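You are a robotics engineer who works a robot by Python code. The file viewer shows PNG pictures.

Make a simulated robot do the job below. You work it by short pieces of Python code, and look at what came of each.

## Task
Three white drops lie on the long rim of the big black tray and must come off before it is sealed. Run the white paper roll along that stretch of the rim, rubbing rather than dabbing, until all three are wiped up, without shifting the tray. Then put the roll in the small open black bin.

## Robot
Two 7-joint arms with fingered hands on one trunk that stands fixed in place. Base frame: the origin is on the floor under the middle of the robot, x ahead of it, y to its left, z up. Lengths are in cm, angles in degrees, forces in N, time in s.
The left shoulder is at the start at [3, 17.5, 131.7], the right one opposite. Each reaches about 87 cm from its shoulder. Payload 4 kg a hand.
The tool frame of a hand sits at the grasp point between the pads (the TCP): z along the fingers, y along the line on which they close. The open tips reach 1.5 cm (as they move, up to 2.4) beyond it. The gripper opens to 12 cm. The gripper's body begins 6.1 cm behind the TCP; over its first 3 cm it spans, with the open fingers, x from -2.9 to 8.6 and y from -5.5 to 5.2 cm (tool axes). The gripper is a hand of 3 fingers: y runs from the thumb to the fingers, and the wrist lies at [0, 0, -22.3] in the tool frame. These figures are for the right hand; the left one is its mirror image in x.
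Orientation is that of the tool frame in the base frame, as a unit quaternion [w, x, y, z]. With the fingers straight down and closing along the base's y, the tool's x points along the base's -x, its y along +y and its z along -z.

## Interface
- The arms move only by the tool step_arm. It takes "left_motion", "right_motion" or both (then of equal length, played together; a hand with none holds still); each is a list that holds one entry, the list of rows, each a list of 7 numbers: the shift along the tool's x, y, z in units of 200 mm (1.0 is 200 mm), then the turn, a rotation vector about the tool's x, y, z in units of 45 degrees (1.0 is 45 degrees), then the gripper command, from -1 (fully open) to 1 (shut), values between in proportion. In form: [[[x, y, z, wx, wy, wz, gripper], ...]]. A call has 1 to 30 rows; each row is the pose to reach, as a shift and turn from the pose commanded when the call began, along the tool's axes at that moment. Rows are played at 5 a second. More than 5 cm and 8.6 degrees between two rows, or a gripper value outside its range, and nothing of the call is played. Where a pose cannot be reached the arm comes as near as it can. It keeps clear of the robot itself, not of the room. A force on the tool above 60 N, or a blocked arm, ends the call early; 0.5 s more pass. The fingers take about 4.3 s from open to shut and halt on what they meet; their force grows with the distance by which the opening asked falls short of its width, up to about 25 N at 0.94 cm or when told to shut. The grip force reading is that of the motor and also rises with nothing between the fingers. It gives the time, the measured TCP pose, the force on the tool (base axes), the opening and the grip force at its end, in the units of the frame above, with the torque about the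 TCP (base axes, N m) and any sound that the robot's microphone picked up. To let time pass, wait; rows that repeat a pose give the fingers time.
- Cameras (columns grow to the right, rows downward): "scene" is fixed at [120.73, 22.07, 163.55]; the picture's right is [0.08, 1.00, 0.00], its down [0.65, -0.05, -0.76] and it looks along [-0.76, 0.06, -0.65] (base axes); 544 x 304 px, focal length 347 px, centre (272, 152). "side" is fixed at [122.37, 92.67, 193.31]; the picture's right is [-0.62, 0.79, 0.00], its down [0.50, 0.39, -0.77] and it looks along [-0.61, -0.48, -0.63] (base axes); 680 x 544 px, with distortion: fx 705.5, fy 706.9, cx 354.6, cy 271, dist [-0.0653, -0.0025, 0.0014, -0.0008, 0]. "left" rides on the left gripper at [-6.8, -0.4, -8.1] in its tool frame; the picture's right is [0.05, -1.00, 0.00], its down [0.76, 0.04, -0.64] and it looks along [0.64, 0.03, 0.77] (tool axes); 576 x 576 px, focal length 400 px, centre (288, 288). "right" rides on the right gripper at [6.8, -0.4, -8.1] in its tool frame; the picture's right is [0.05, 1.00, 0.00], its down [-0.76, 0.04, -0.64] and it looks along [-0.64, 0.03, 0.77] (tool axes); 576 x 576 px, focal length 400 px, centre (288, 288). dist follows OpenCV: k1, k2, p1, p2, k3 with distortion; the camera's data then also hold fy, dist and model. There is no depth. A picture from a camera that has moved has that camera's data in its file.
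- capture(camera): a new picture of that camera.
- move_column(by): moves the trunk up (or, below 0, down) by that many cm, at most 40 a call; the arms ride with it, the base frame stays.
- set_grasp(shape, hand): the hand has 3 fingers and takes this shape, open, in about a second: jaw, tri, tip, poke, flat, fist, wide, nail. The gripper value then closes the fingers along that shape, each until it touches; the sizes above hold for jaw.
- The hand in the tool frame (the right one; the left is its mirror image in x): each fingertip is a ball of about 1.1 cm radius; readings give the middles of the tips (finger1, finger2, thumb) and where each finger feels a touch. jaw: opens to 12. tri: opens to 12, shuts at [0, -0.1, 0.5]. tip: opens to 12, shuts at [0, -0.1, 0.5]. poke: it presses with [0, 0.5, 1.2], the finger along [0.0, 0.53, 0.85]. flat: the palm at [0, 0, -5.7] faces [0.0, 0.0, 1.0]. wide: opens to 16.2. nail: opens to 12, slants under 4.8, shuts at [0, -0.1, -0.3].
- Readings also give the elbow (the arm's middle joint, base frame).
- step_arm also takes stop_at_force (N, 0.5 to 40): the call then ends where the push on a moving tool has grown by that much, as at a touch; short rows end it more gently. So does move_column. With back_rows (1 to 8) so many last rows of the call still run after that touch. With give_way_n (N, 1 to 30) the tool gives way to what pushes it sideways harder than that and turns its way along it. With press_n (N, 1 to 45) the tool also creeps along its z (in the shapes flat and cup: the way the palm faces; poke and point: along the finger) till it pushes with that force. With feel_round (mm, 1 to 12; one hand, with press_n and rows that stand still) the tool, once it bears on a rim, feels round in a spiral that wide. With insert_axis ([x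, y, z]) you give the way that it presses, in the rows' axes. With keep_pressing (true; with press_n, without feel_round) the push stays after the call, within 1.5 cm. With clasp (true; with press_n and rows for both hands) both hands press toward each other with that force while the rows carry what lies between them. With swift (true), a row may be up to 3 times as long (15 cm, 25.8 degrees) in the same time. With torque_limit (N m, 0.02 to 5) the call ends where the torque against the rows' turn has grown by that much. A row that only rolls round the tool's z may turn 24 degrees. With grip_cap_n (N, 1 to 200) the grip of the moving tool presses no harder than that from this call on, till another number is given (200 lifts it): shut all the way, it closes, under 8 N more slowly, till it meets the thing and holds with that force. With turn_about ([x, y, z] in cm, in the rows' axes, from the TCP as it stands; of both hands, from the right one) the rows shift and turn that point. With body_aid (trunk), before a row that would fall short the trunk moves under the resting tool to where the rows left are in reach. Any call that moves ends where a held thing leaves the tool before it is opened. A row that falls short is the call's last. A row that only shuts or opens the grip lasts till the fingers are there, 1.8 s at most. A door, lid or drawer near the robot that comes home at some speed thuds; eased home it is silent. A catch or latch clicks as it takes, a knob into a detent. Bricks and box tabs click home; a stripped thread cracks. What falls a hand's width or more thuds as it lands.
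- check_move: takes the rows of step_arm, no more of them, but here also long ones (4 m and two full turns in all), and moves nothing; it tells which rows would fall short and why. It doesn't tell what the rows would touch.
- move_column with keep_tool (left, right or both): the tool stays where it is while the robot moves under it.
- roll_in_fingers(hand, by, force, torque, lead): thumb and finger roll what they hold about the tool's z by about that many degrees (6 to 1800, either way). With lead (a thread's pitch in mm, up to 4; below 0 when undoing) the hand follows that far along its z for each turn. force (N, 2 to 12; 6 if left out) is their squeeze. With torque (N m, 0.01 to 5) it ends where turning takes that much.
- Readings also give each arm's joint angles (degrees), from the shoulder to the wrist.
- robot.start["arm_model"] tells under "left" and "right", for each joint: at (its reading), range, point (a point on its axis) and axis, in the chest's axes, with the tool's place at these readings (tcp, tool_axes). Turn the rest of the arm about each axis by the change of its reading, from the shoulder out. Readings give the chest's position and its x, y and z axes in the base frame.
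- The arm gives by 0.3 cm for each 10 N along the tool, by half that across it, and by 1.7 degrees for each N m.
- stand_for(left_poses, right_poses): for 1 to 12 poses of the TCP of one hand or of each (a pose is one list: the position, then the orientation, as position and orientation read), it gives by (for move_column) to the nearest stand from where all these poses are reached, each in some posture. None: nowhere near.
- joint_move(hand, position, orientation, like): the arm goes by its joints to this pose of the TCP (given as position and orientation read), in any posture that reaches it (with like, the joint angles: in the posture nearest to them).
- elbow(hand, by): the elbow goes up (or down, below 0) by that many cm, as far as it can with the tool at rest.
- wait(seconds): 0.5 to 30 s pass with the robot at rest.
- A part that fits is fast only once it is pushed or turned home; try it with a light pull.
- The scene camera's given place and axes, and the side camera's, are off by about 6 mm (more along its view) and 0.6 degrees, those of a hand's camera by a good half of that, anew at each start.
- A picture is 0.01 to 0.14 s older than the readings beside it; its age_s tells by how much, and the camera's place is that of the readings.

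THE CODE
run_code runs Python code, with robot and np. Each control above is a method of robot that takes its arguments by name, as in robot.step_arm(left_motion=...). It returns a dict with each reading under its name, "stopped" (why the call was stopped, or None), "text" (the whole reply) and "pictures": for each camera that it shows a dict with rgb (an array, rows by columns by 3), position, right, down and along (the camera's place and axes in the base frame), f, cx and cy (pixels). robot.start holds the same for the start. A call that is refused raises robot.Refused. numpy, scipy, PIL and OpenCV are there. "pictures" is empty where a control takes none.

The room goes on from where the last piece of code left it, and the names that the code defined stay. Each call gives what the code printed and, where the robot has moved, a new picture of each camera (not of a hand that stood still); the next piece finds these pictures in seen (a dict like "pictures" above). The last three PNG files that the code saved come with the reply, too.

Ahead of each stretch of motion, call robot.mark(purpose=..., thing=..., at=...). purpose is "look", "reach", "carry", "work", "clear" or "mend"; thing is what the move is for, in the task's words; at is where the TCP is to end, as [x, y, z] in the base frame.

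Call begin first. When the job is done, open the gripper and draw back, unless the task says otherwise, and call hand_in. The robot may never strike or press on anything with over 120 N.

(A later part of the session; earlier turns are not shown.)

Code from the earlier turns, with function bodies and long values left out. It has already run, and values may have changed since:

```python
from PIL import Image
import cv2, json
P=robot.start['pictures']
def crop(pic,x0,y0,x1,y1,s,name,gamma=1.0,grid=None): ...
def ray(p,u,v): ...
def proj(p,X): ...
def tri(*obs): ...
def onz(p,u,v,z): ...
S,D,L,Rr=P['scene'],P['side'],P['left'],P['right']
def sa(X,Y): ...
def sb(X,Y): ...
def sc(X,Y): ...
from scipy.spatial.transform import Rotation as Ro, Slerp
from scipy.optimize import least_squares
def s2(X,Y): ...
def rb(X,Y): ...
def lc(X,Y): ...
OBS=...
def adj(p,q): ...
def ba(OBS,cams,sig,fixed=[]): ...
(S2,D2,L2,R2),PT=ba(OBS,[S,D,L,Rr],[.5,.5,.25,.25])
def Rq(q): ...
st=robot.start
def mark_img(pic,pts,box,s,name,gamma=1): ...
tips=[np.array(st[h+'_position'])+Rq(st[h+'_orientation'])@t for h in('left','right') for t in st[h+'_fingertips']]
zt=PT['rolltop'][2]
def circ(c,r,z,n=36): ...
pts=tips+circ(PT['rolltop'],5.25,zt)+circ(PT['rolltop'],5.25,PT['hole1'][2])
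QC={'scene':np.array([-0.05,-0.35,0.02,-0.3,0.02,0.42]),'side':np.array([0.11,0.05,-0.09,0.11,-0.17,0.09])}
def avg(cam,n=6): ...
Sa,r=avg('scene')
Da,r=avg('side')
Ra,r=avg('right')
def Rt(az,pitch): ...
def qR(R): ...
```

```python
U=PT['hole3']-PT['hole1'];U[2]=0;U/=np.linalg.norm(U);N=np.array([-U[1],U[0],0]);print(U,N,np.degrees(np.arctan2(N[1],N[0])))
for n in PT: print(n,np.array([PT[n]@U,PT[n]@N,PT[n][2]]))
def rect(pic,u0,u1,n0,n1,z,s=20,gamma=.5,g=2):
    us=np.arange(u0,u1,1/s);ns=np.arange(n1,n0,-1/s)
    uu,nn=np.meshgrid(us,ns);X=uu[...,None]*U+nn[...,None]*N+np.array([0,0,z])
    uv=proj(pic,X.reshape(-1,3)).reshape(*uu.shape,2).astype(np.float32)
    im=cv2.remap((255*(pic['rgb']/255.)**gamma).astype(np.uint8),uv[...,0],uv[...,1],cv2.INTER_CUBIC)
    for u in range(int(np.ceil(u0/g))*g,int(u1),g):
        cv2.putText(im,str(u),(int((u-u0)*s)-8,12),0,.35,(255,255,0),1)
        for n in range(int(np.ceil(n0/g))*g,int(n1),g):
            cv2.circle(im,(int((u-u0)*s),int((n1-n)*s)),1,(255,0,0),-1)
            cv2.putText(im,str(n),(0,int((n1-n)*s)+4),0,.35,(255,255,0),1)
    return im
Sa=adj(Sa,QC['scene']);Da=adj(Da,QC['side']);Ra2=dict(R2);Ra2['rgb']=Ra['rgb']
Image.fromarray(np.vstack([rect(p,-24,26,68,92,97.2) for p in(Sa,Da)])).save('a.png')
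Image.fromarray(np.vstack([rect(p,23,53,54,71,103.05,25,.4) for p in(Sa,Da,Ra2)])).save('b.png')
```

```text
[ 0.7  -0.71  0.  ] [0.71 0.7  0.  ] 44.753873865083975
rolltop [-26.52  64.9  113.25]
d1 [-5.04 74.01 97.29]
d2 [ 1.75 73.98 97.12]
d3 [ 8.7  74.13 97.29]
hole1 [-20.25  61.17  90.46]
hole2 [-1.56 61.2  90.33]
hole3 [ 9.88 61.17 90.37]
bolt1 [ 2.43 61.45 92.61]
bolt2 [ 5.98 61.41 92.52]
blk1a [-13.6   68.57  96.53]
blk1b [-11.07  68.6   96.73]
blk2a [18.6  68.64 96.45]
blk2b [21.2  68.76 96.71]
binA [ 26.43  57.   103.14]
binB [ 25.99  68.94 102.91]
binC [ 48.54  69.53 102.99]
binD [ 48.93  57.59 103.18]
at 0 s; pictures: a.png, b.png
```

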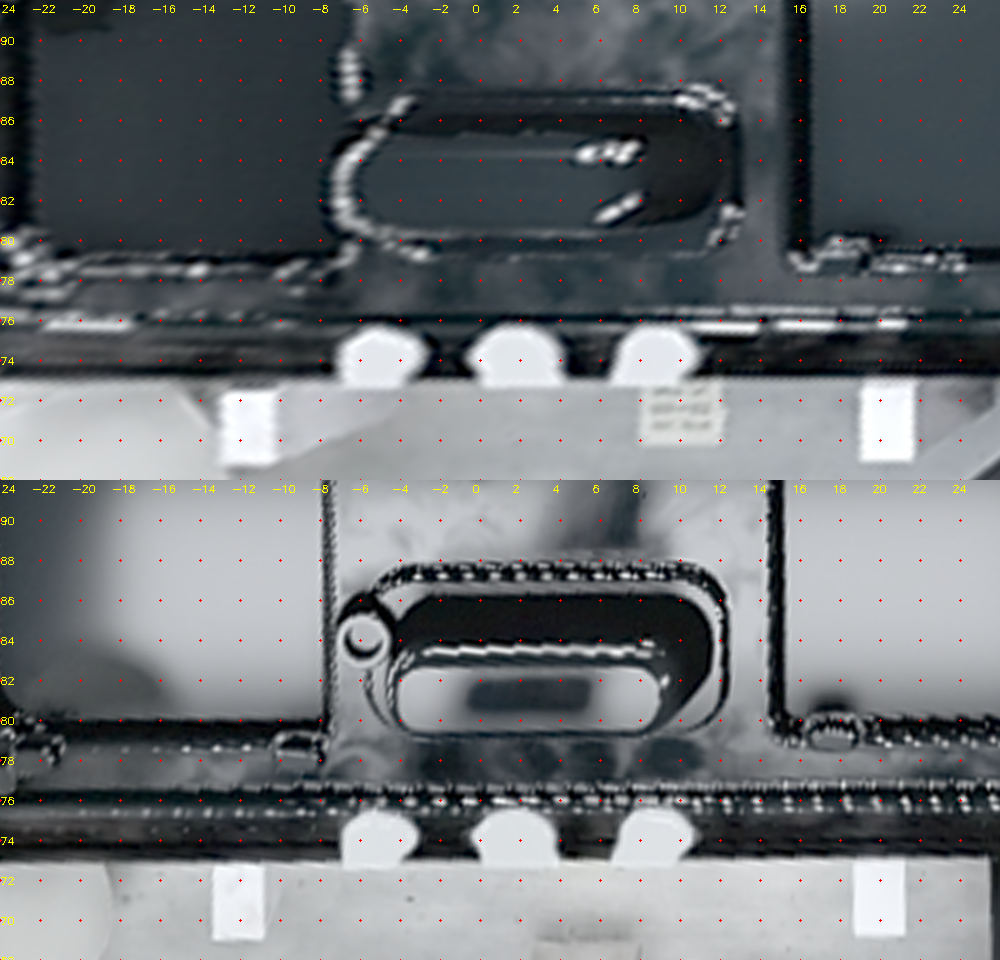

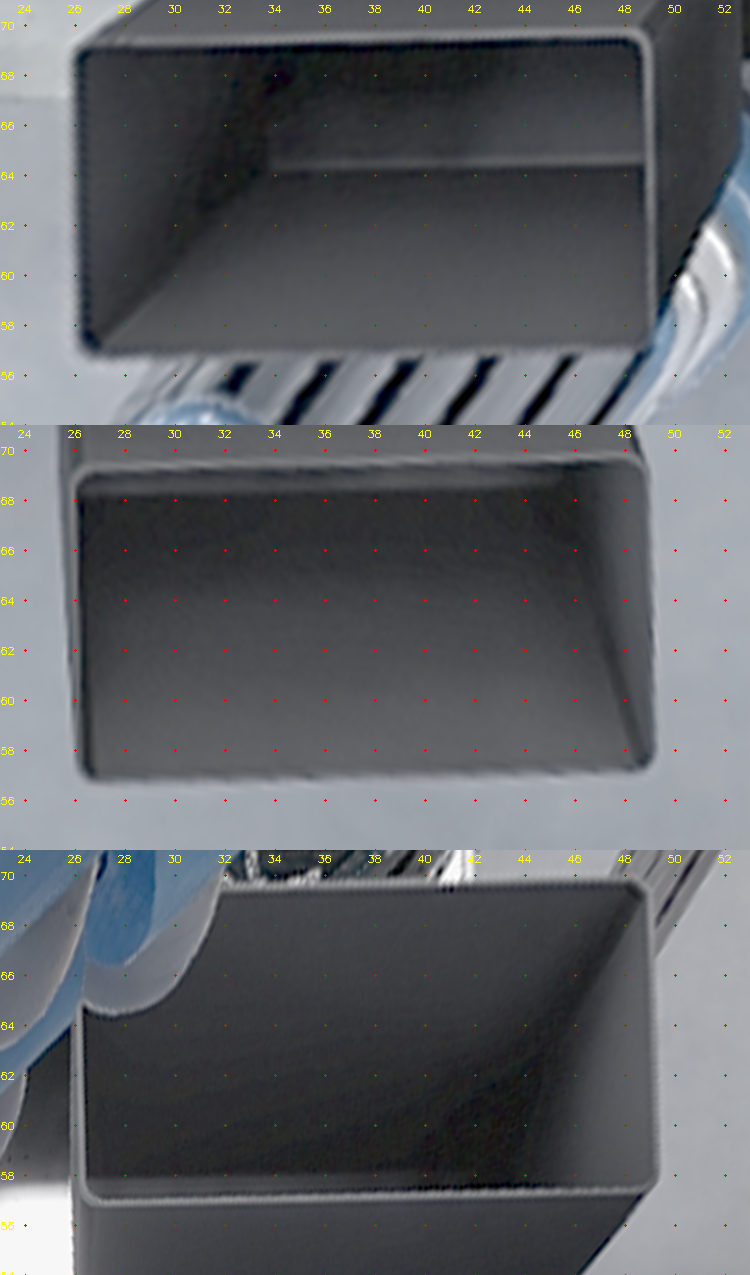

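```python
def recthand(pic,pos,R,x,s=28,gamma=.7):
    ys=np.arange(-12,12,1/s);zs=np.arange(-12,5,1/s)
    yy,zz=np.meshgrid(ys,zs);X=np.array(pos)+x*R[:,0]+yy[...,None]*R[:,1]+zz[...,None]*R[:,2]
    uv=proj(pic,X.reshape(-1,3)).reshape(*yy.shape,2).astype(np.float32)
    im=cv2.remap((255*(pic['rgb']/255.)**gamma).astype(np.uint8),uv[...,0],uv[...,1],cv2.INTER_CUBIC)
    for y in range(-10,12,2):
        cv2.putText(im,str(y),(int((y+12)*s)-8,12),0,.35,(255,255,0),1)
        for z in range(-10,5,2):
            cv2.circle(im,(int((y+12)*s),int((z+12)*s)),1,(255,0,0),-1);cv2.putText(im,str(z),(0,int((z+12)*s)+4),0,.35,(255,255,0),1)
    cv2.circle(im,(12*s,12*s),int(5.5*s),(0,255,0),1)
    return im
RL=Rq(st['left_orientation']);RR=Rq(st['right_orientation'])
Image.fromarray(np.vstack([np.hstack([recthand(Sa,st['left_position'],RL,x) for x in(-1.2,-2.7)]),np.hstack([recthand(Sa,st['right_position'],RR,x) for x in(-1.2,-2.7)])])).save('a.png')
crop(Da,360,120,490,240,8,'b.png',0.7)
```

```text
at 0 s; pictures: a.png, b.png
```

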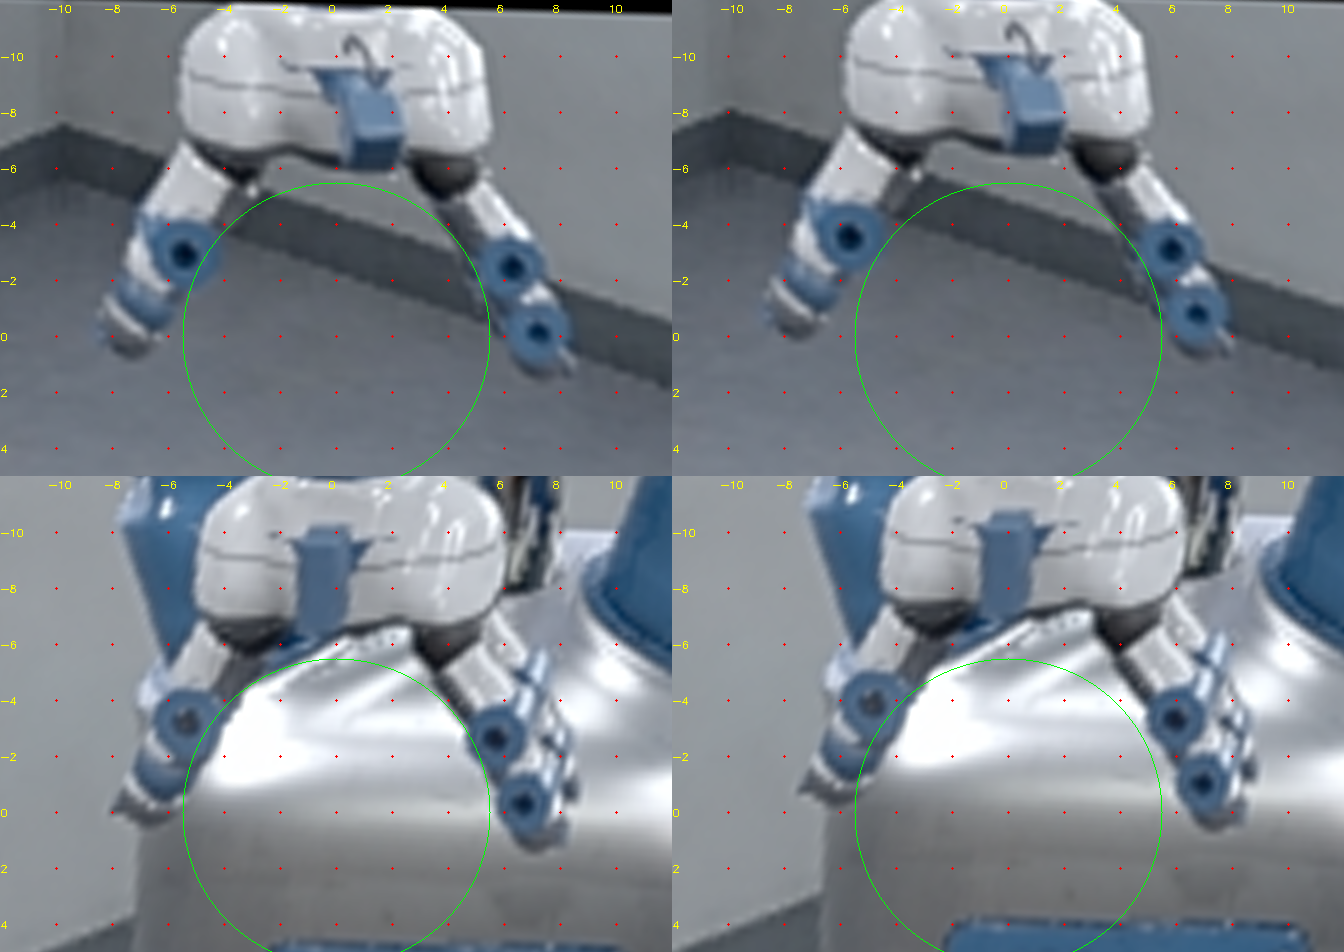

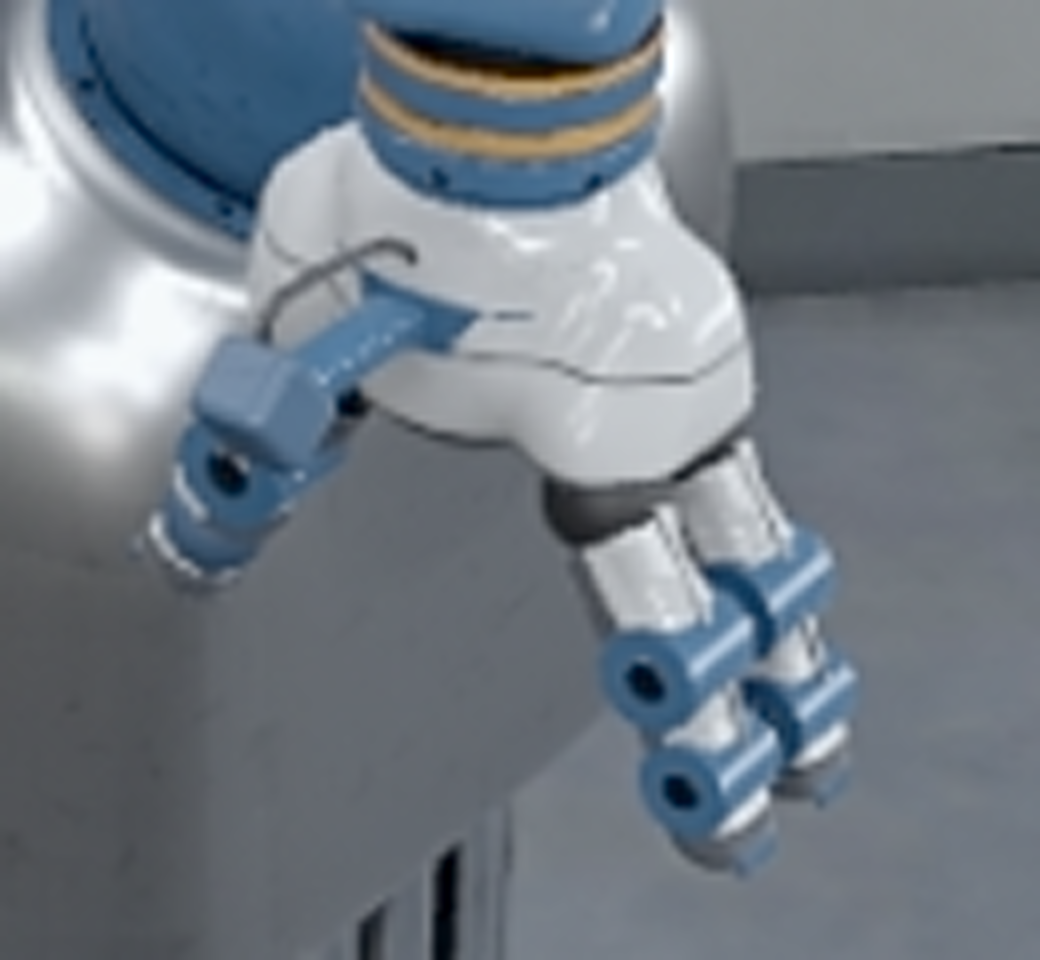

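```python
Z=np.array([0,0,1.])
def W(u,n,z): return u*U+n*N+z*Z
def T(p): p=np.array(p,float); return np.array([p@U,p@N,p[2]])
RG=np.stack([np.cross(-U,-Z),-U,-Z],1)
cur=dict(st)
def pose(r=None):
    r=r or cur; return np.array(r['left_position'],float),Rq(r['left_orientation'])
def rows_for(path,base=None):
    p0,R0=base or pose();out=[]
    for p,R,g in path:
        out.append([float(a) for a in list(R0.T@(p-p0)/20)+list(np.degrees(Ro.from_matrix(R0.T@R).as_rotvec())/45)+[g]])
    return [out]
def ease(t): return t*t*(3-2*t)
def bez(pts,t):
    pts=[np.array(p,float) for p in pts]
    while len(pts)>1: pts=[a*(1-t)+b*t for a,b in zip(pts,pts[1:])]
    return pts[0]
def curve(ctrl,R1,g,n,base=None):
    p0,R0=base or pose();sl=Slerp([0,1],Ro.from_matrix([R0,R1]))
    return [(bez([p0]+list(ctrl),ease(i/n)),sl(ease(i/n)).as_matrix(),g) for i in range(1,n+1)]
def show(r):
    print('stopped:',r['stopped']);print('\n'.join(l for l in r['text'].split('\n') if not l.startswith(('right_','chest axes'))))
    print('TCP unz',T(r['left_position']),'F unz',T(r['left_ft_force']),'M unz',T(r['left_ft_torque']))
def go(path,base=None,**k):
    global cur
    r=robot.step_arm(left_motion=rows_for(path,base),**k);cur=r;show(r);return r
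for pp in [sb(818,110),sb(889,122),sb(849,94),sb(858,138)]:
    print(np.linalg.norm(onz(D2,pp[1],pp[2],zt)-PT['rolltop']))
path=[(W(-30.1,64.9,119),RG,.15),(W(-30.1,64.9,111),RG,.15),(W(-30.1,64.9,121),RG,.15),(W(-14,74,118),RG,.15),(W(10,74,118),RG,.15),(W(15,68,127),RG,.15),(W(29.6,63.2,127),RG,.15),(W(29.6,63.2,111.3),RG,.15)]
print(robot.check_move(left_motion=rows_for(path))['text'])
print(robot.stand_for(left_poses=[list(p)+qR(R) for p,R,g in path])['text'])
```

```text
2.0063558991213437
2.0644751005984956
2.0114892690042803
1.8974007576641883
left hand would fall short: row 7 (row 7: the arm is stretched; short by 2.8 cm and 0.0 degrees; another posture of the arm reaches the last pose; with body_aid the robot looks for a place from which the rows are in reach)
left fingertips at the last pose, as now bent (base frame): [[61.8, 29.5, 110.8], [59.7, 27.4, 110.8], [70.8, 18.3, 111.1]]
by: None
at 0 s; pictures: scene, side
```

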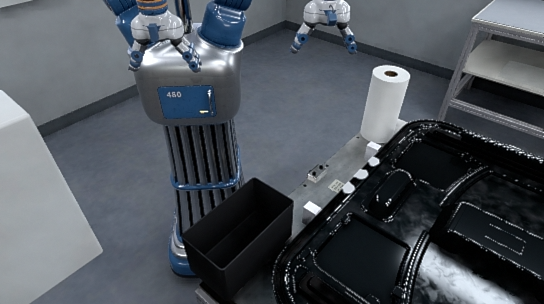

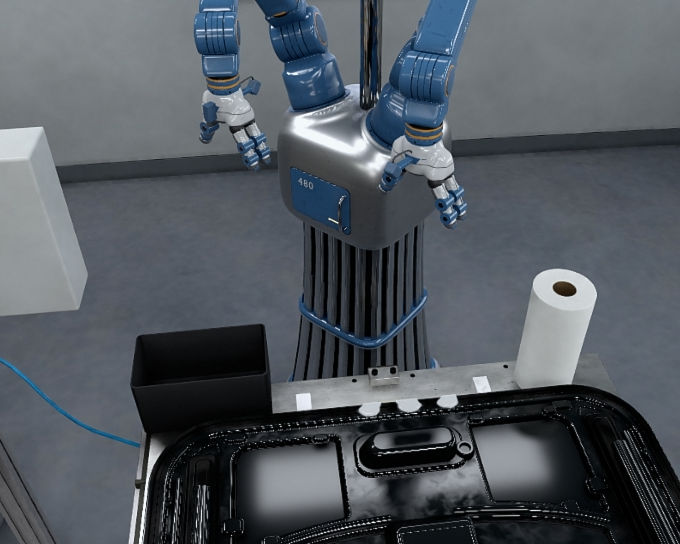

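```python
def Rtilt(tu,tn):
    z=-Z+np.tan(np.radians(tu))*U+np.tan(np.radians(tn))*N;z/=np.linalg.norm(z)
    y=-U-(-U@z)/(Z@z)*Z;y/=np.linalg.norm(y)
    return np.stack([np.cross(y,z),y,z],1)
RG=Rtilt(4,8);print(RG)
path=[(W(-30.1,64.9,119),RG,.15),(W(-30.1,64.9,111),RG,.15),(W(-30.1,64.9,121),RG,.15),(W(-14,74,118),RG,.15),(W(10,74,118),RG,.15),(W(15,68,126),RG,.15),(W(30,63.2,126),RG,.15),(W(30,63.2,111.3),RG,.15)]
print(robot.check_move(left_motion=rows_for(path))['text'])
print(robot.stand_for(left_poses=[list(p)+qR(R) for p,R,g in path])['text'])
pre=W(-30.2,64.7,118.5)
path=curve([W(-30.2,64.7,127),pre],RG,.15,16)
print(robot.check_move(left_motion=rows_for(path))['text'])
```

```text
[[-0.7  -0.7   0.15]
 [-0.7   0.71  0.05]
 [-0.14 -0.07 -0.99]]
every row is in reach
left fingertips at the last pose, as now bent (base frame): [[62.1, 29.3, 110.6], [60.1, 27.2, 110.1], [71.1, 18.1, 111.6]]
by: 10.0
every row is in reach
left fingertips at the last pose, as now bent (base frame): [[20.8, 73.1, 117.7], [18.7, 70.9, 117.2], [29.8, 61.9, 118.7]]
at 0 s; pictures: scene, side
```

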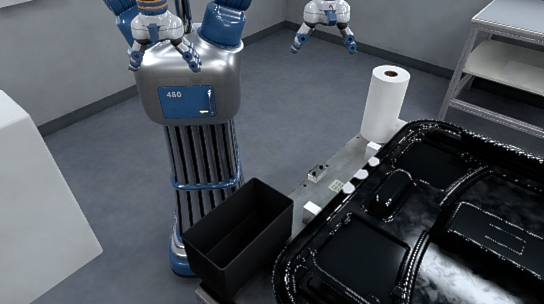

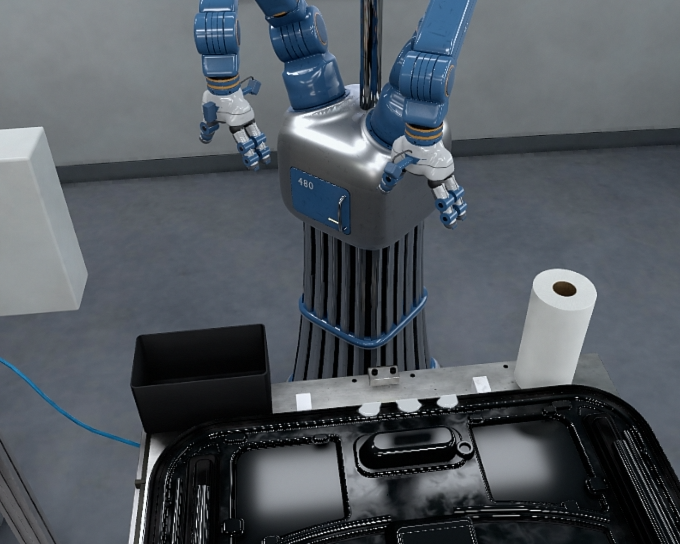

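```python
pre=W(-30.2,64.7,117.5)
robot.mark(purpose='reach',thing='white paper roll',at=[float(a) for a in pre])
r=go(curve([W(-30.2,64.7,126),pre],RG,.15,16))
```

```text
stopped: None
t: 3.6
left_position: [24.73, 66.91, 117.41]
left_orientation: [0.078, -0.383, 0.92, -0.006]
left_ft_force: [0.1, 0.1, -0.6]
left_ft_torque: [-0.04, 0.0, 0.0]
left_finger_gap: 5.0
left_grasp_force: 0.1
left_shape: jaw
left_fingertips: [[-1.46, 3.55, 0.55], [1.52, 3.65, 0.48], [0.04, -3.9, 0.25]]
left_joint angles: [47.2, 24.6, -27.6, 84.3, 15.2, 49.7, 56.2]
left_elbow: [12.89, 39.84, 154.21]
left joints allow a turn about the tool's z of: [270.0, -140.0]
trunk travel left (down, up): [-37.9, 16.1]
chest position: [-0.05, 0.0, 131.73]
TCP unz [-30.1   64.67 117.41] F unz [-0.    0.14 -0.6 ] M unz [-0.03 -0.03  0.  ]
at 4 s; pictures: scene, left, side
```

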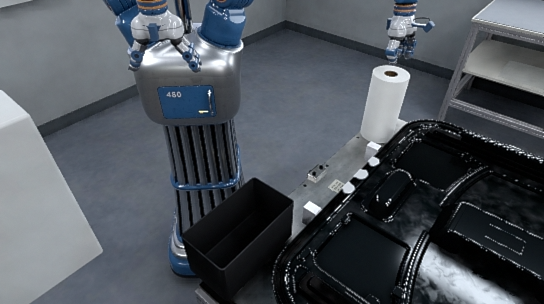

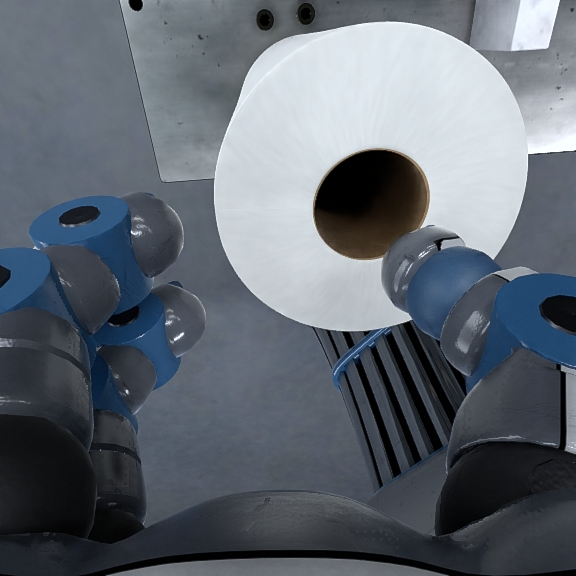

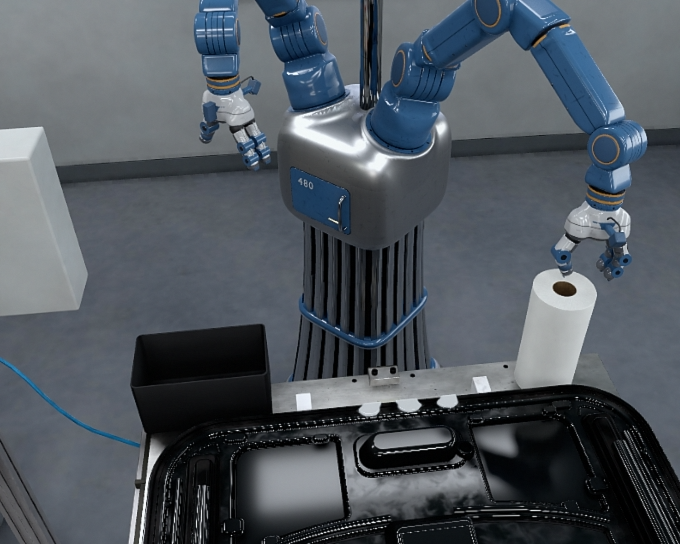

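```python
L1=seen['left']
def fitc(pts):
    pts=np.array(pts);s=least_squares(lambda x:np.linalg.norm(pts[:,:2]-x[:2],axis=1)-x[2],[*pts[:,:2].mean(0),3]);return s.x,np.abs(s.fun).max()
outer=[(214.5,200),(390,22),(527.5,160),(350,331),(314,326),(240,277),(470,45),(500,250)]
inner=[(313.5,210),(375,148),(429,197),(366,260)]
for z in(112.8,113.25,113.7):
    print(z,fitc([T(onz(L1,u,v,z)) for u,v in outer]),fitc([T(onz(L1,u,v,z)) for u,v in inner]))
def tipsW(r=None):
    r=r or cur;p,R=pose(r);return np.array([p+R@t for t in r['left_fingertips']])
print([T(t) for t in tipsW()])
mark_img(L1,list(tipsW())+circ(PT['rolltop'],5.5,zt)+circ(PT['rolltop'],2,zt),(0,0,576,400),2,'a.png')
```

```text
112.8 (array([-26.94,  64.69,   5.63]), np.float64(0.04292860060624104)) (array([-26.94,  64.69,   2.12]), np.float64(0.008303095627957724))
113.25 (array([-27.06,  64.87,   5.45]), np.float64(0.04151750706341861)) (array([-27.06,  64.86,   2.05]), np.float64(0.008030166933335803))
113.7 (array([-27.18,  65.05,   5.26]), np.float64(0.0401064135464555)) (array([-27.18,  65.04,   1.98]), np.float64(0.007757238239107567))
[array([-33.63,  66.18, 116.82]), array([-33.69,  63.22, 116.47]), array([-26.2 ,  64.68, 117.43])]
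at 4 s; pictures: a.png
```

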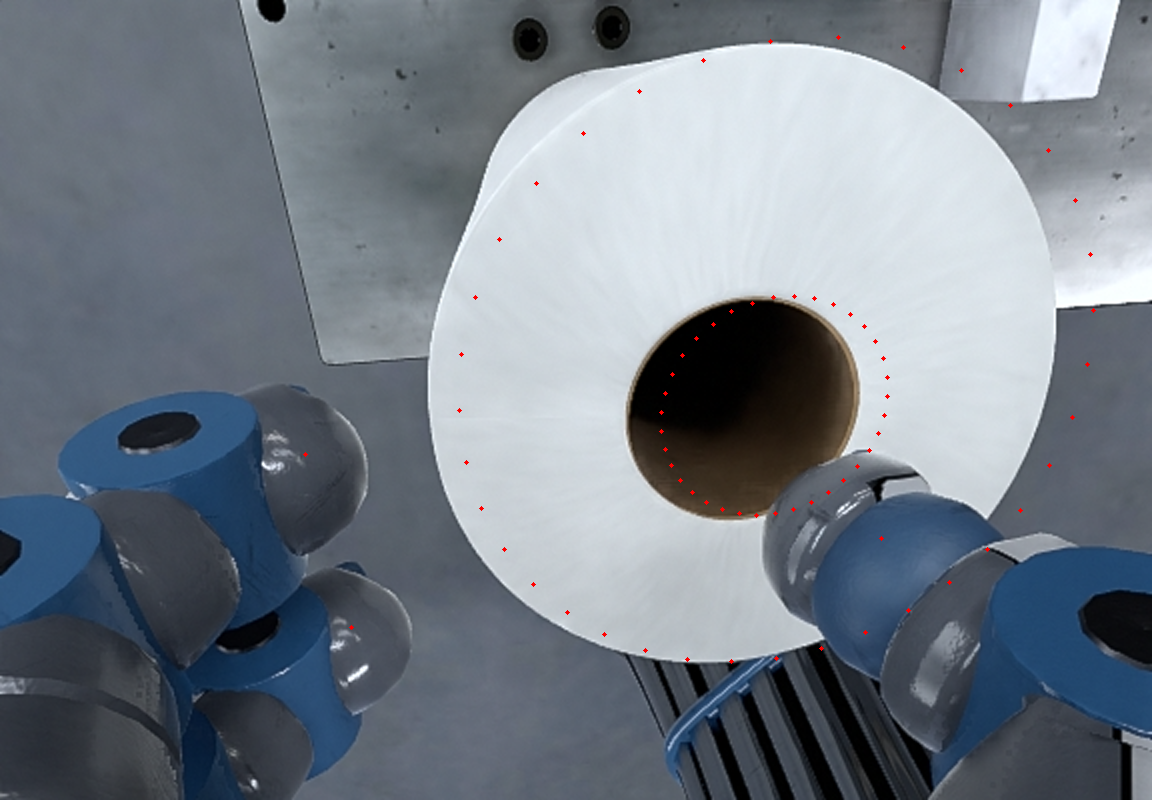

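```python
gp=W(-30.58,64.98,110.7)
robot.mark(purpose='reach',thing='white paper roll',at=[float(a) for a in gp])
r=go(curve([W(-30.58,64.9,116),W(-30.58,64.9,114),gp],RG,.15,14),stop_at_force=3)
print([T(t) for t in tipsW()])
```

```text
stopped: None
t: 7.3
left_position: [24.67, 67.53, 110.7]
left_orientation: [0.077, -0.38, 0.922, -0.006]
left_ft_force: [-0.9, 0.3, 0.8]
left_ft_torque: [-0.03, -0.04, 0.02]
left_finger_gap: 5.0
left_grasp_force: 0.1
left_shape: jaw
left_fingertips: [[-1.46, 3.55, 0.55], [1.52, 3.65, 0.48], [0.04, -3.9, 0.25]]
left_touch: [-, -, [0.51, -6.43, -1.88]]
left_joint angles: [51.4, 31.7, -24.8, 84.5, 19.6, 43.1, 51.4]
left_elbow: [14.38, 42.48, 151.34]
left joints allow a turn about the tool's z of: [270.0, -140.0]
trunk travel left (down, up): [-37.9, 16.1]
chest position: [-0.05, 0.01, 131.73]
TCP unz [-30.59  65.06 110.7 ] F unz [-0.85 -0.43  0.8 ] M unz [ 0.01 -0.05  0.02]
[array([-34.1 ,  66.6 , 110.11]), array([-34.19,  63.64, 109.76]), array([-26.68,  65.04, 110.72])]
at 7 s; pictures: scene, left, side
```

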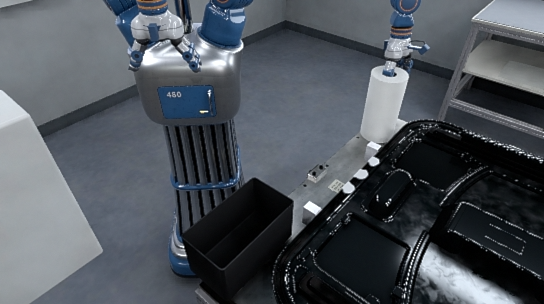

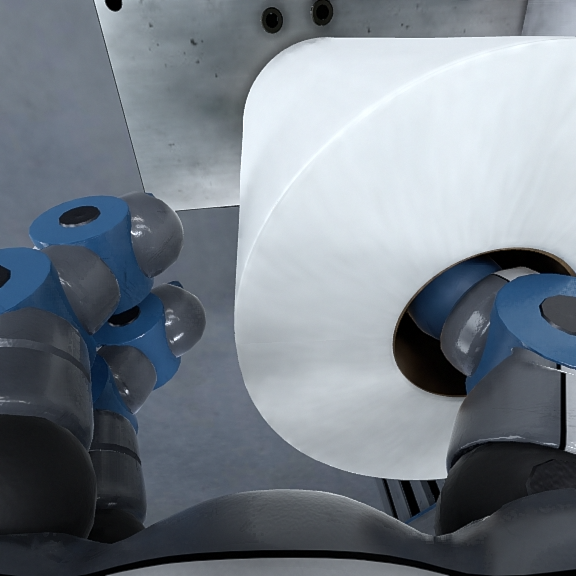

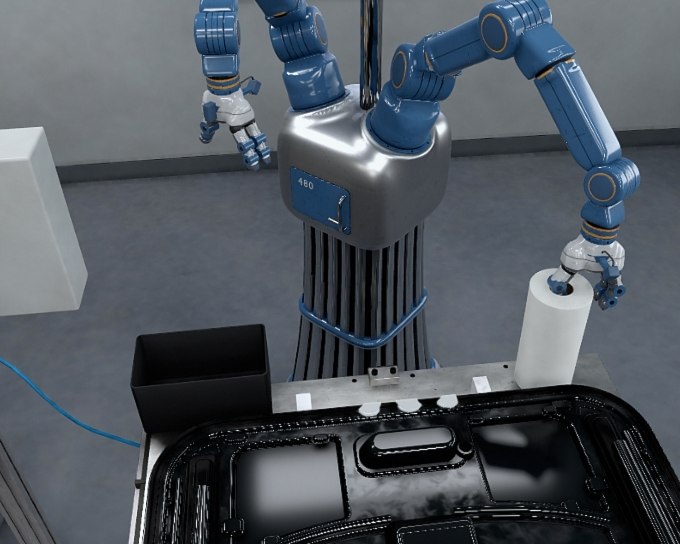

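```python
Lpre=seen['left']
p,R=pose()
r=go([(p,R,1.)]*2)
print([T(t) for t in tipsW()])
```

```text
stopped: None
t: 9.6
left_position: [24.71, 67.5, 110.66]
left_orientation: [0.078, -0.38, 0.922, -0.01]
left_ft_force: [0.2, -1.3, 1.2]
left_mean force: [0.14, 0.12, 0.41]
left_ft_torque: [-0.21, -0.11, 0.0]
left_finger_gap: 2.66
left_grasp_force: 24.8
left_shape: jaw
left_fingertips: [[-1.59, 1.52, 0.29], [1.46, 1.74, 0.32], [0.05, -2.66, 0.16]]
left_touch: [[-1.36, 0.66, 0.21], [1.31, 0.84, 0.35], [-0.1, -2.17, 0.22]]
left_joint angles: [51.6, 31.8, -24.7, 84.2, 19.8, 43.5, 51.3]
left_elbow: [14.41, 42.36, 151.07]
left joints allow a turn about the tool's z of: [270.0, -140.0]
trunk travel left (down, up): [-37.9, 16.1]
chest position: [-0.04, 0.0, 131.73]
TCP unz [-30.54  65.07 110.66] F unz [ 1.06 -0.77  1.2 ] M unz [-0.07 -0.23  0.  ]
[array([-32.04,  66.69, 110.47]), array([-32.24,  63.68, 110.01]), array([-27.87,  65.03, 110.7 ])]
at 10 s; pictures: scene, left, side
```

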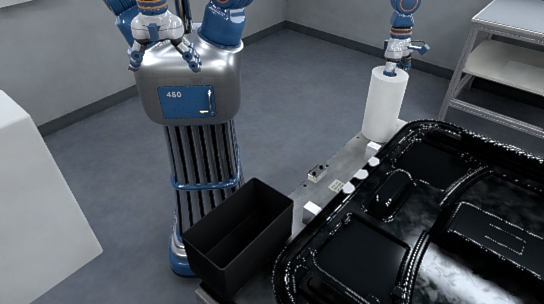

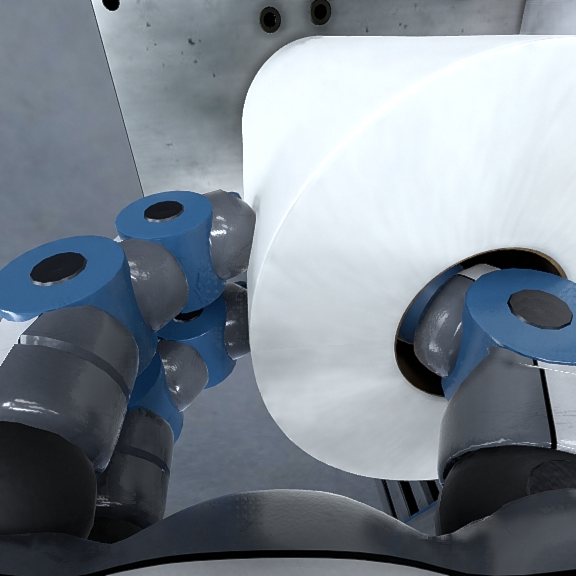

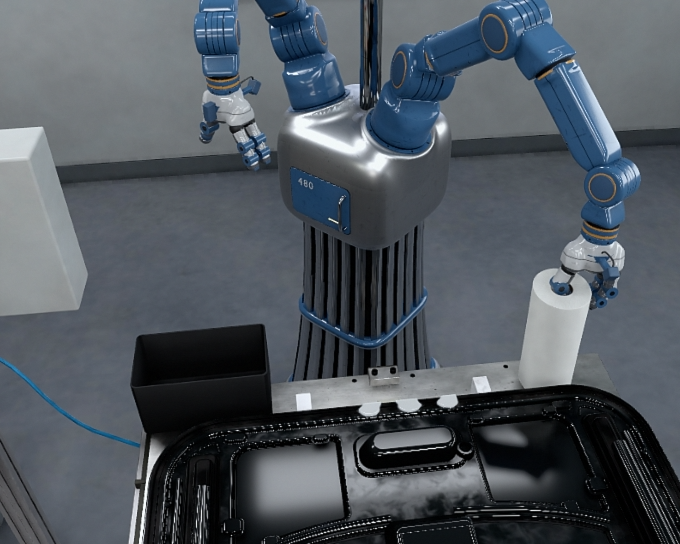

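```python
Lg=seen['left'];pg,Rg=pose()
robot.mark(purpose='carry',thing='white paper roll',at=[float(a) for a in pg+10*Z])
r=robot.move_column(by=10);cur=r;show(r)
```

```text
stopped: None
t: 11.4
left_position: [24.61, 67.65, 120.66]
left_orientation: [0.076, -0.38, 0.922, -0.006]
left_ft_force: [-0.1, -0.2, -2.2]
left_ft_torque: [0.02, -0.02, -0.09]
left_finger_gap: 2.46
left_grasp_force: 24.4
left_shape: jaw
left_fingertips: [[-1.48, 1.33, 0.18], [1.37, 1.54, 0.28], [-0.02, -2.51, 0.15]]
left_touch: [[-1.25, 0.67, 0.39], [1.16, 0.75, 0.62], [-0.03, -2.01, 0.14]]
left_joint angles: [52.0, 31.6, -23.9, 84.5, 18.7, 42.8, 52.1]
left_elbow: [14.47, 42.54, 160.93]
trunk travel left (down, up): [-47.9, 6.1]
chest position: [0.04, 0.03, 141.69]
TCP unz [-30.71  65.11 120.66] F unz [ 0.07 -0.21 -2.2 ] M unz [ 0.03  0.   -0.09]
at 11 s; pictures: scene, right, left, side
```

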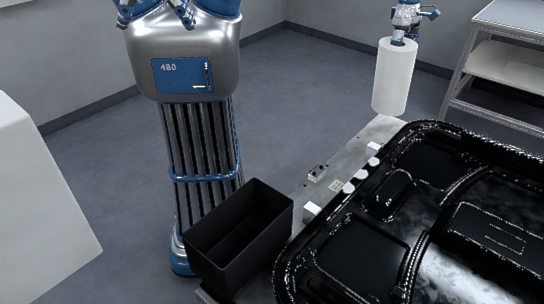

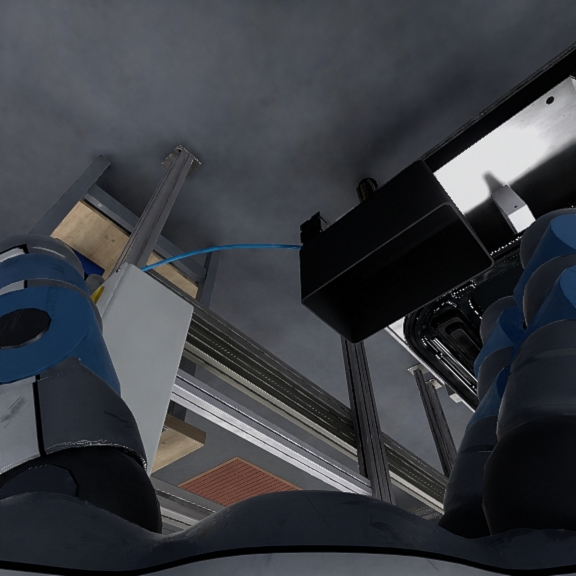

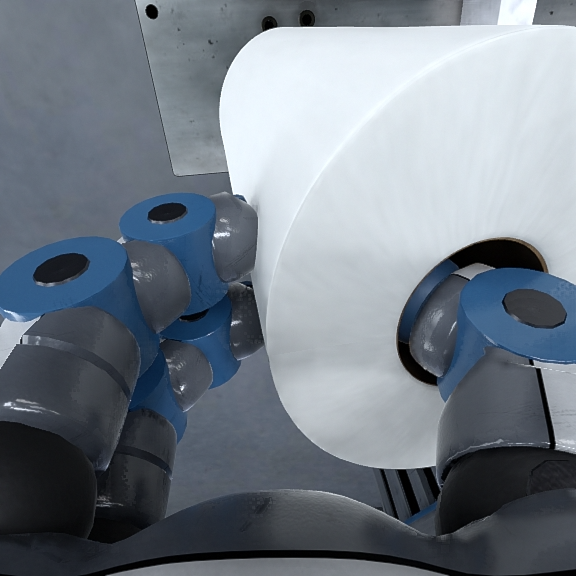

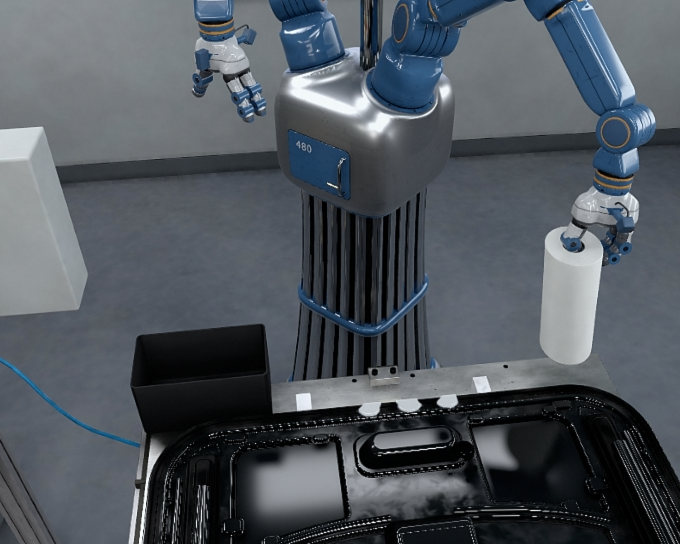

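```python
Sx=adj(seen['scene'],QC['scene']);Dx=adj(seen['side'],QC['side']);Lx=seen['left']
crop(Sx,355,20,440,125,8,'a.png',1,10);crop(Dx,520,210,640,375,6,'b.png',1,10)
im=Lx['rgb'].astype(float);Image.fromarray(cv2.resize(np.clip((im-190)*4,0,255).astype(np.uint8),None,fx=2,fy=2)).save('c.png')
```

```text
at 11 s; pictures: a.png, b.png, c.png
```

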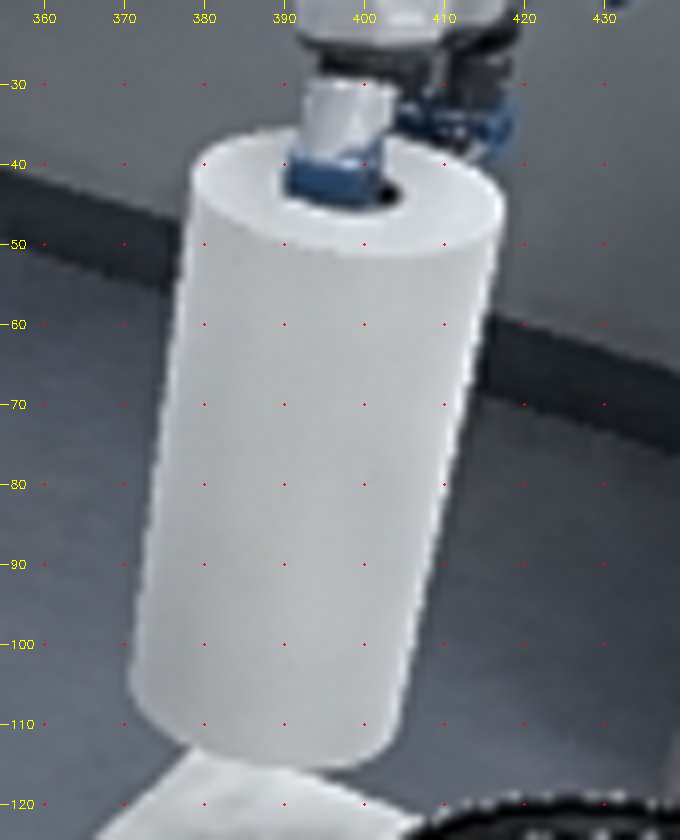

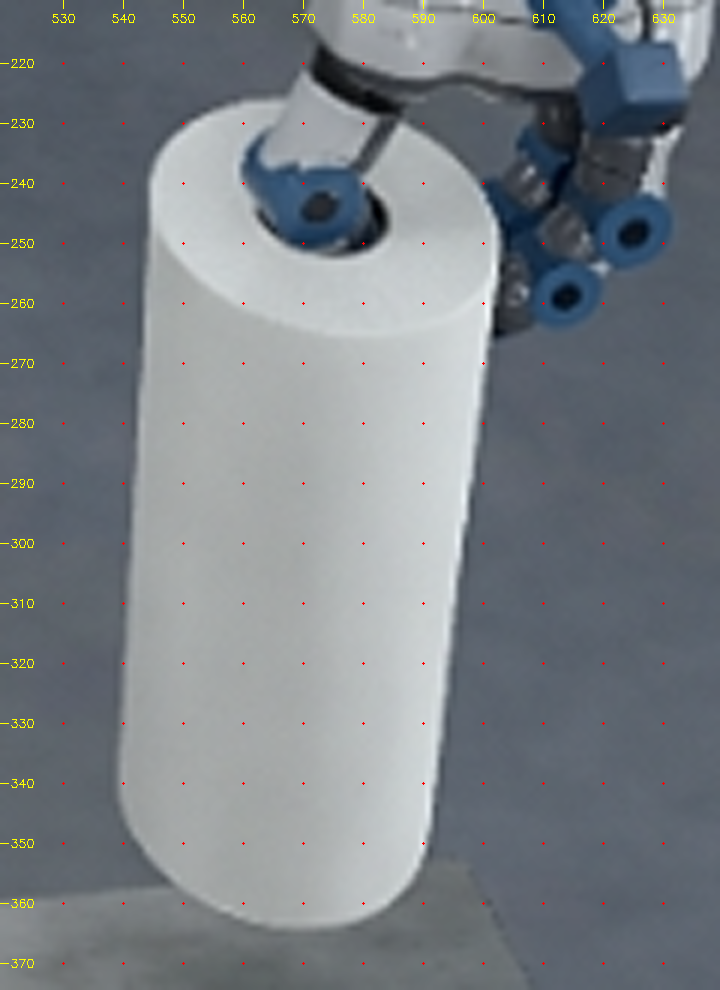

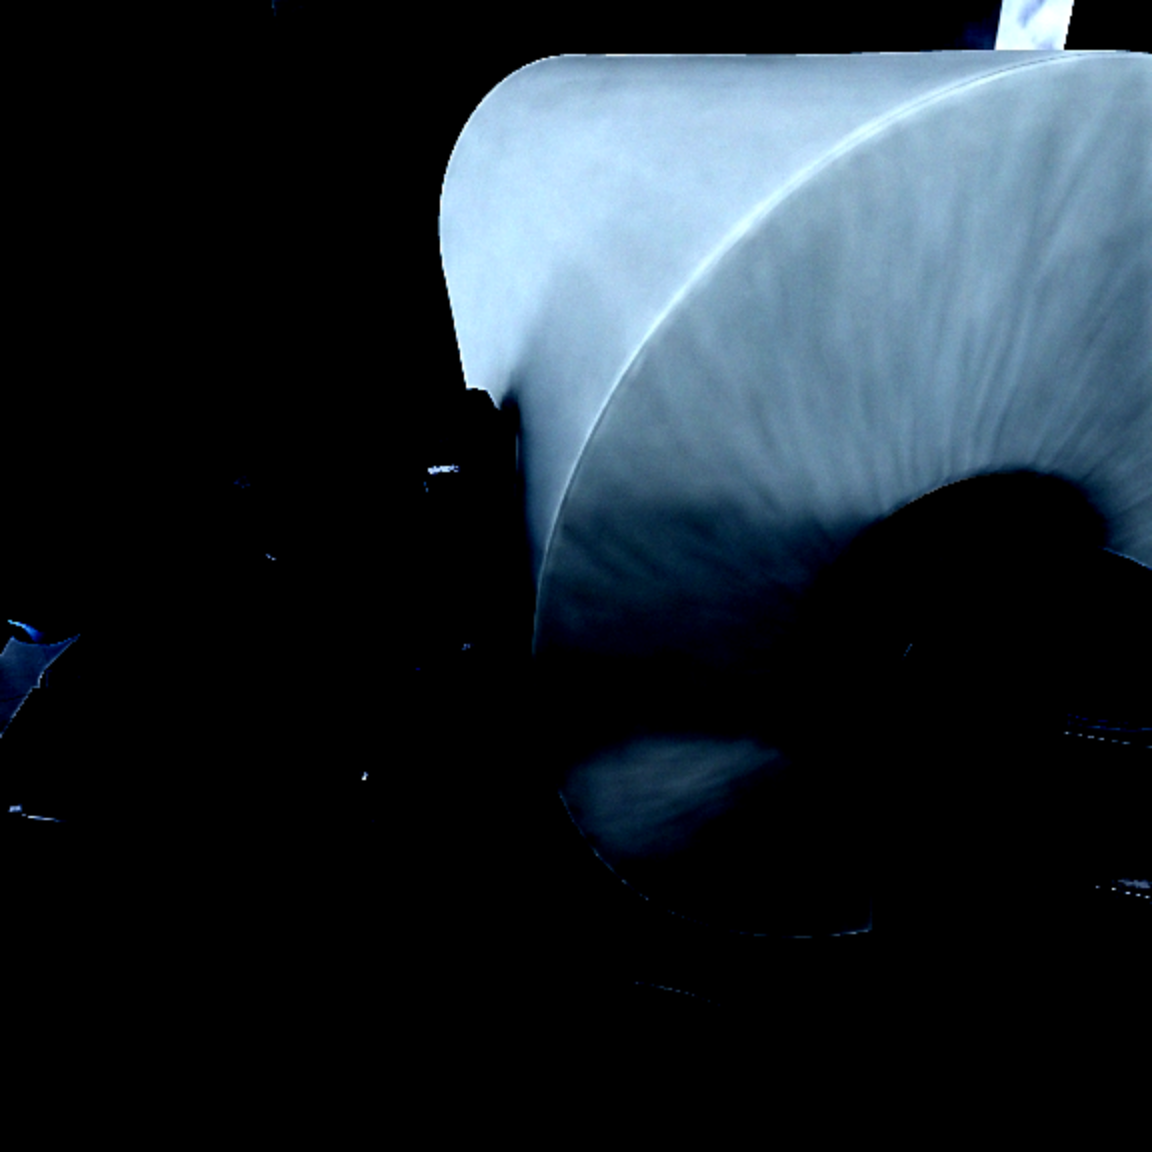

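```python
from scipy.ndimage import map_coordinates, gaussian_filter
from scipy.spatial import ConvexHull
RAD,HH=5.5,22.85
def cyl(x,n=60):
    top=W(*x[:3]);a=-Z+np.tan(np.radians(x[3]))*U+np.tan(np.radians(x[4]))*N;a/=np.linalg.norm(a)
    e1=np.cross(a,N);e1/=np.linalg.norm(e1);e2=np.cross(a,e1);t=np.linspace(0,2*np.pi,n,endpoint=False)
    c=RAD*(np.cos(t)[:,None]*e1+np.sin(t)[:,None]*e2)
    return np.vstack([top+c,top+a*HH+c]),top,a
def fitroll(pics,x0,rng=(5,3,2,2),verbose=True):
    x=np.array(x0,float)
    for rg in rng:
        obs=[]
        for p in pics:
            sc_=3 if p['rgb'].shape[0]==576 else 1
            g=gaussian_filter(p['rgb'].astype(float).min(2),.7)
            uv=proj(p,cyl(x)[0]);h=ConvexHull(uv).vertices;o=[]
            for i,j in zip(h,np.roll(h,-1)):
                d=uv[j]-uv[i];l=np.linalg.norm(d);nr=np.array([d[1],-d[0]])/l;m=max(1,int(l/(4*sc_)))
                for t in (np.arange(m)+.5)/m:
                    q=uv[i]+t*d
                    if not(6<q[0]<g.shape[1]-6 and 6<q[1]<g.shape[0]-6): continue
                    s=np.arange(-rg*sc_,rg*sc_+.01,.25);pp=q+s[:,None]*nr
                    a=map_coordinates(g,(pp-nr*.75)[:,::-1].T,order=1);b=map_coordinates(g,(pp+nr*.75)[:,::-1].T,order=1)
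                    k=np.argmax(a-b)
                    if (a-b)[k]>15 and 0<k<len(s)-1: o.append((i,j,t,*pp[k],*nr))
            obs.append(np.array(o))
        def res(x):
            X=cyl(x)[0];r=[]
            for p,o in zip(pics,obs):
                uv=proj(p,X);q=uv[o[:,0].astype(int)]*(1-o[:,2:3])+uv[o[:,1].astype(int)]*o[:,2:3]
                r.append(((q-o[:,3:5])*o[:,5:7]).sum(1))
            return np.concatenate(r)
        s=least_squares(res,x,loss='cauchy',f_scale=.7);x=s.x
    _,top,a=cyl(x)
    if verbose: print('top,tilt',x,'bottom',T(top+a*HH),'med res',np.median(np.abs(s.fun)).round(2),len(s.fun))
    return x
print('start');fitroll([S2,D2],[-26.5,64.9,113.25,0,0])
print('hand pre');fitroll([L1],[-27,64.9,113.25,0,0]);fitroll([Lpre],[-27,64.9,113.25,0,0])
print('now');xf=fitroll([Sx,Dx],[-26.2,65,123,-6,1]);xl=fitroll([Lx],xf)
mark_img(Sx,cyl(xf)[0],(355,20,440,125),6,'a.png');mark_img(Dx,cyl(xf)[0],(520,210,640,375),4,'b.png');mark_img(Lx,cyl(xl)[0],(0,0,576,576),1,'c.png')
```

```text
start
top,tilt [-26.58  64.97 113.24  -0.31  -0.62] bottom [-26.7   64.73  90.39] med res 0.25 166
hand pre
top,tilt [-27.07  64.85 113.15  -0.19  -0.13] bottom [-27.15  64.8   90.3 ] med res 0.25 63
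top,tilt [-26.97  64.82 113.37  -0.03   0.18] bottom [-26.99  64.89  90.52] med res 0.27 37
now
top,tilt [-25.17  65.44 122.88  -7.48   0.76] bottom [-28.14  65.74 100.23] med res 0.29 121
top,tilt [-25.63  64.96 122.75  -7.1    1.63] bottom [-28.45  65.61 100.08] med res 0.33 63
at 11 s; pictures: a.png, b.png, c.png
```

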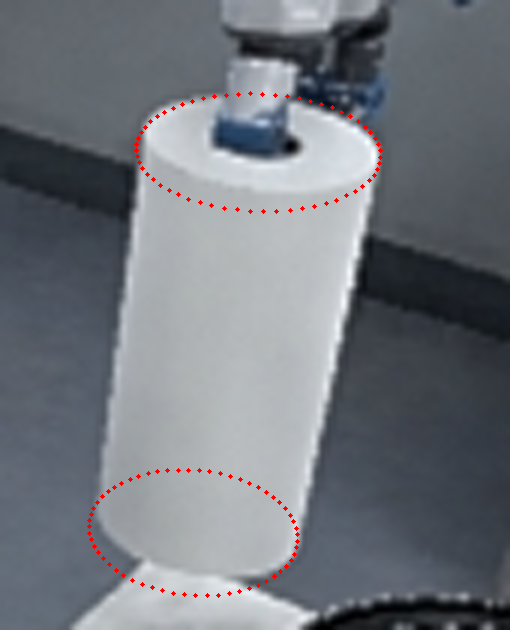

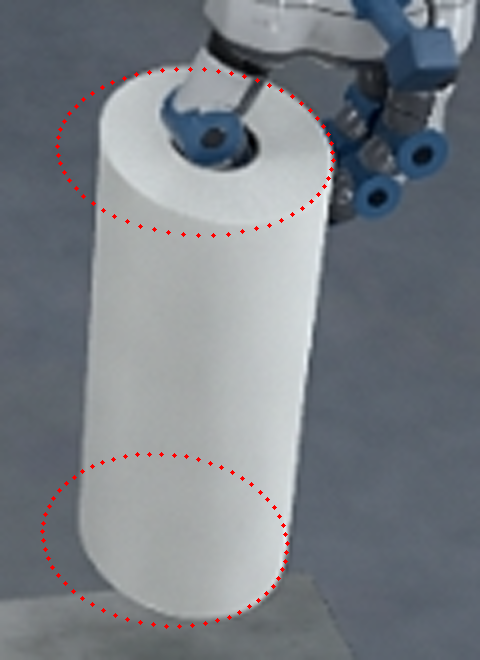

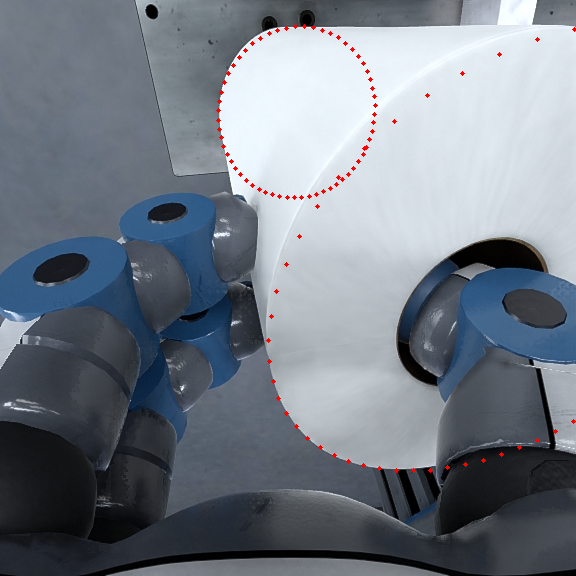

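```python
def cyl(x,n=60):
    top=W(*x[:3]);a=-Z+np.tan(np.radians(x[3]))*U+np.tan(np.radians(x[4]))*N;a/=np.linalg.norm(a)
    e1=np.cross(a,N);e1/=np.linalg.norm(e1);e2=np.cross(a,e1);t=np.linspace(0,2*np.pi,n,endpoint=False)
    r1=x[5] if len(x)>5 else RAD;r2=x[6] if len(x)>6 else RAD
    c=r1*np.cos(t)[:,None]*e1+r2*np.sin(t)[:,None]*e2
    return np.vstack([top+c,top+a*HH+c]),top,a
xf=fitroll([Sx,Dx],[-26.1,65,123,-7,1,4.7,5.5]);xl=fitroll([Lx],xf[:6]-[.3,0,0,0,0,0])
mark_img(Sx,cyl(xf)[0],(355,20,440,125),6,'a.png');mark_img(Dx,cyl(xf)[0],(520,210,640,375),4,'b.png');mark_img(Lx,cyl(xl)[0],(0,0,576,576),1,'c.png')
```

```text
top,tilt [-26.21  65.1  122.83  -7.21   0.92   4.53   5.55] bottom [-29.08  65.46 100.16] med res 0.24 183
top,tilt [-26.62  65.02 122.68  -6.94   1.54   4.54] bottom [-29.38  65.63 100.01] med res 0.24 70
at 11 s; pictures: a.png, b.png, c.png
```

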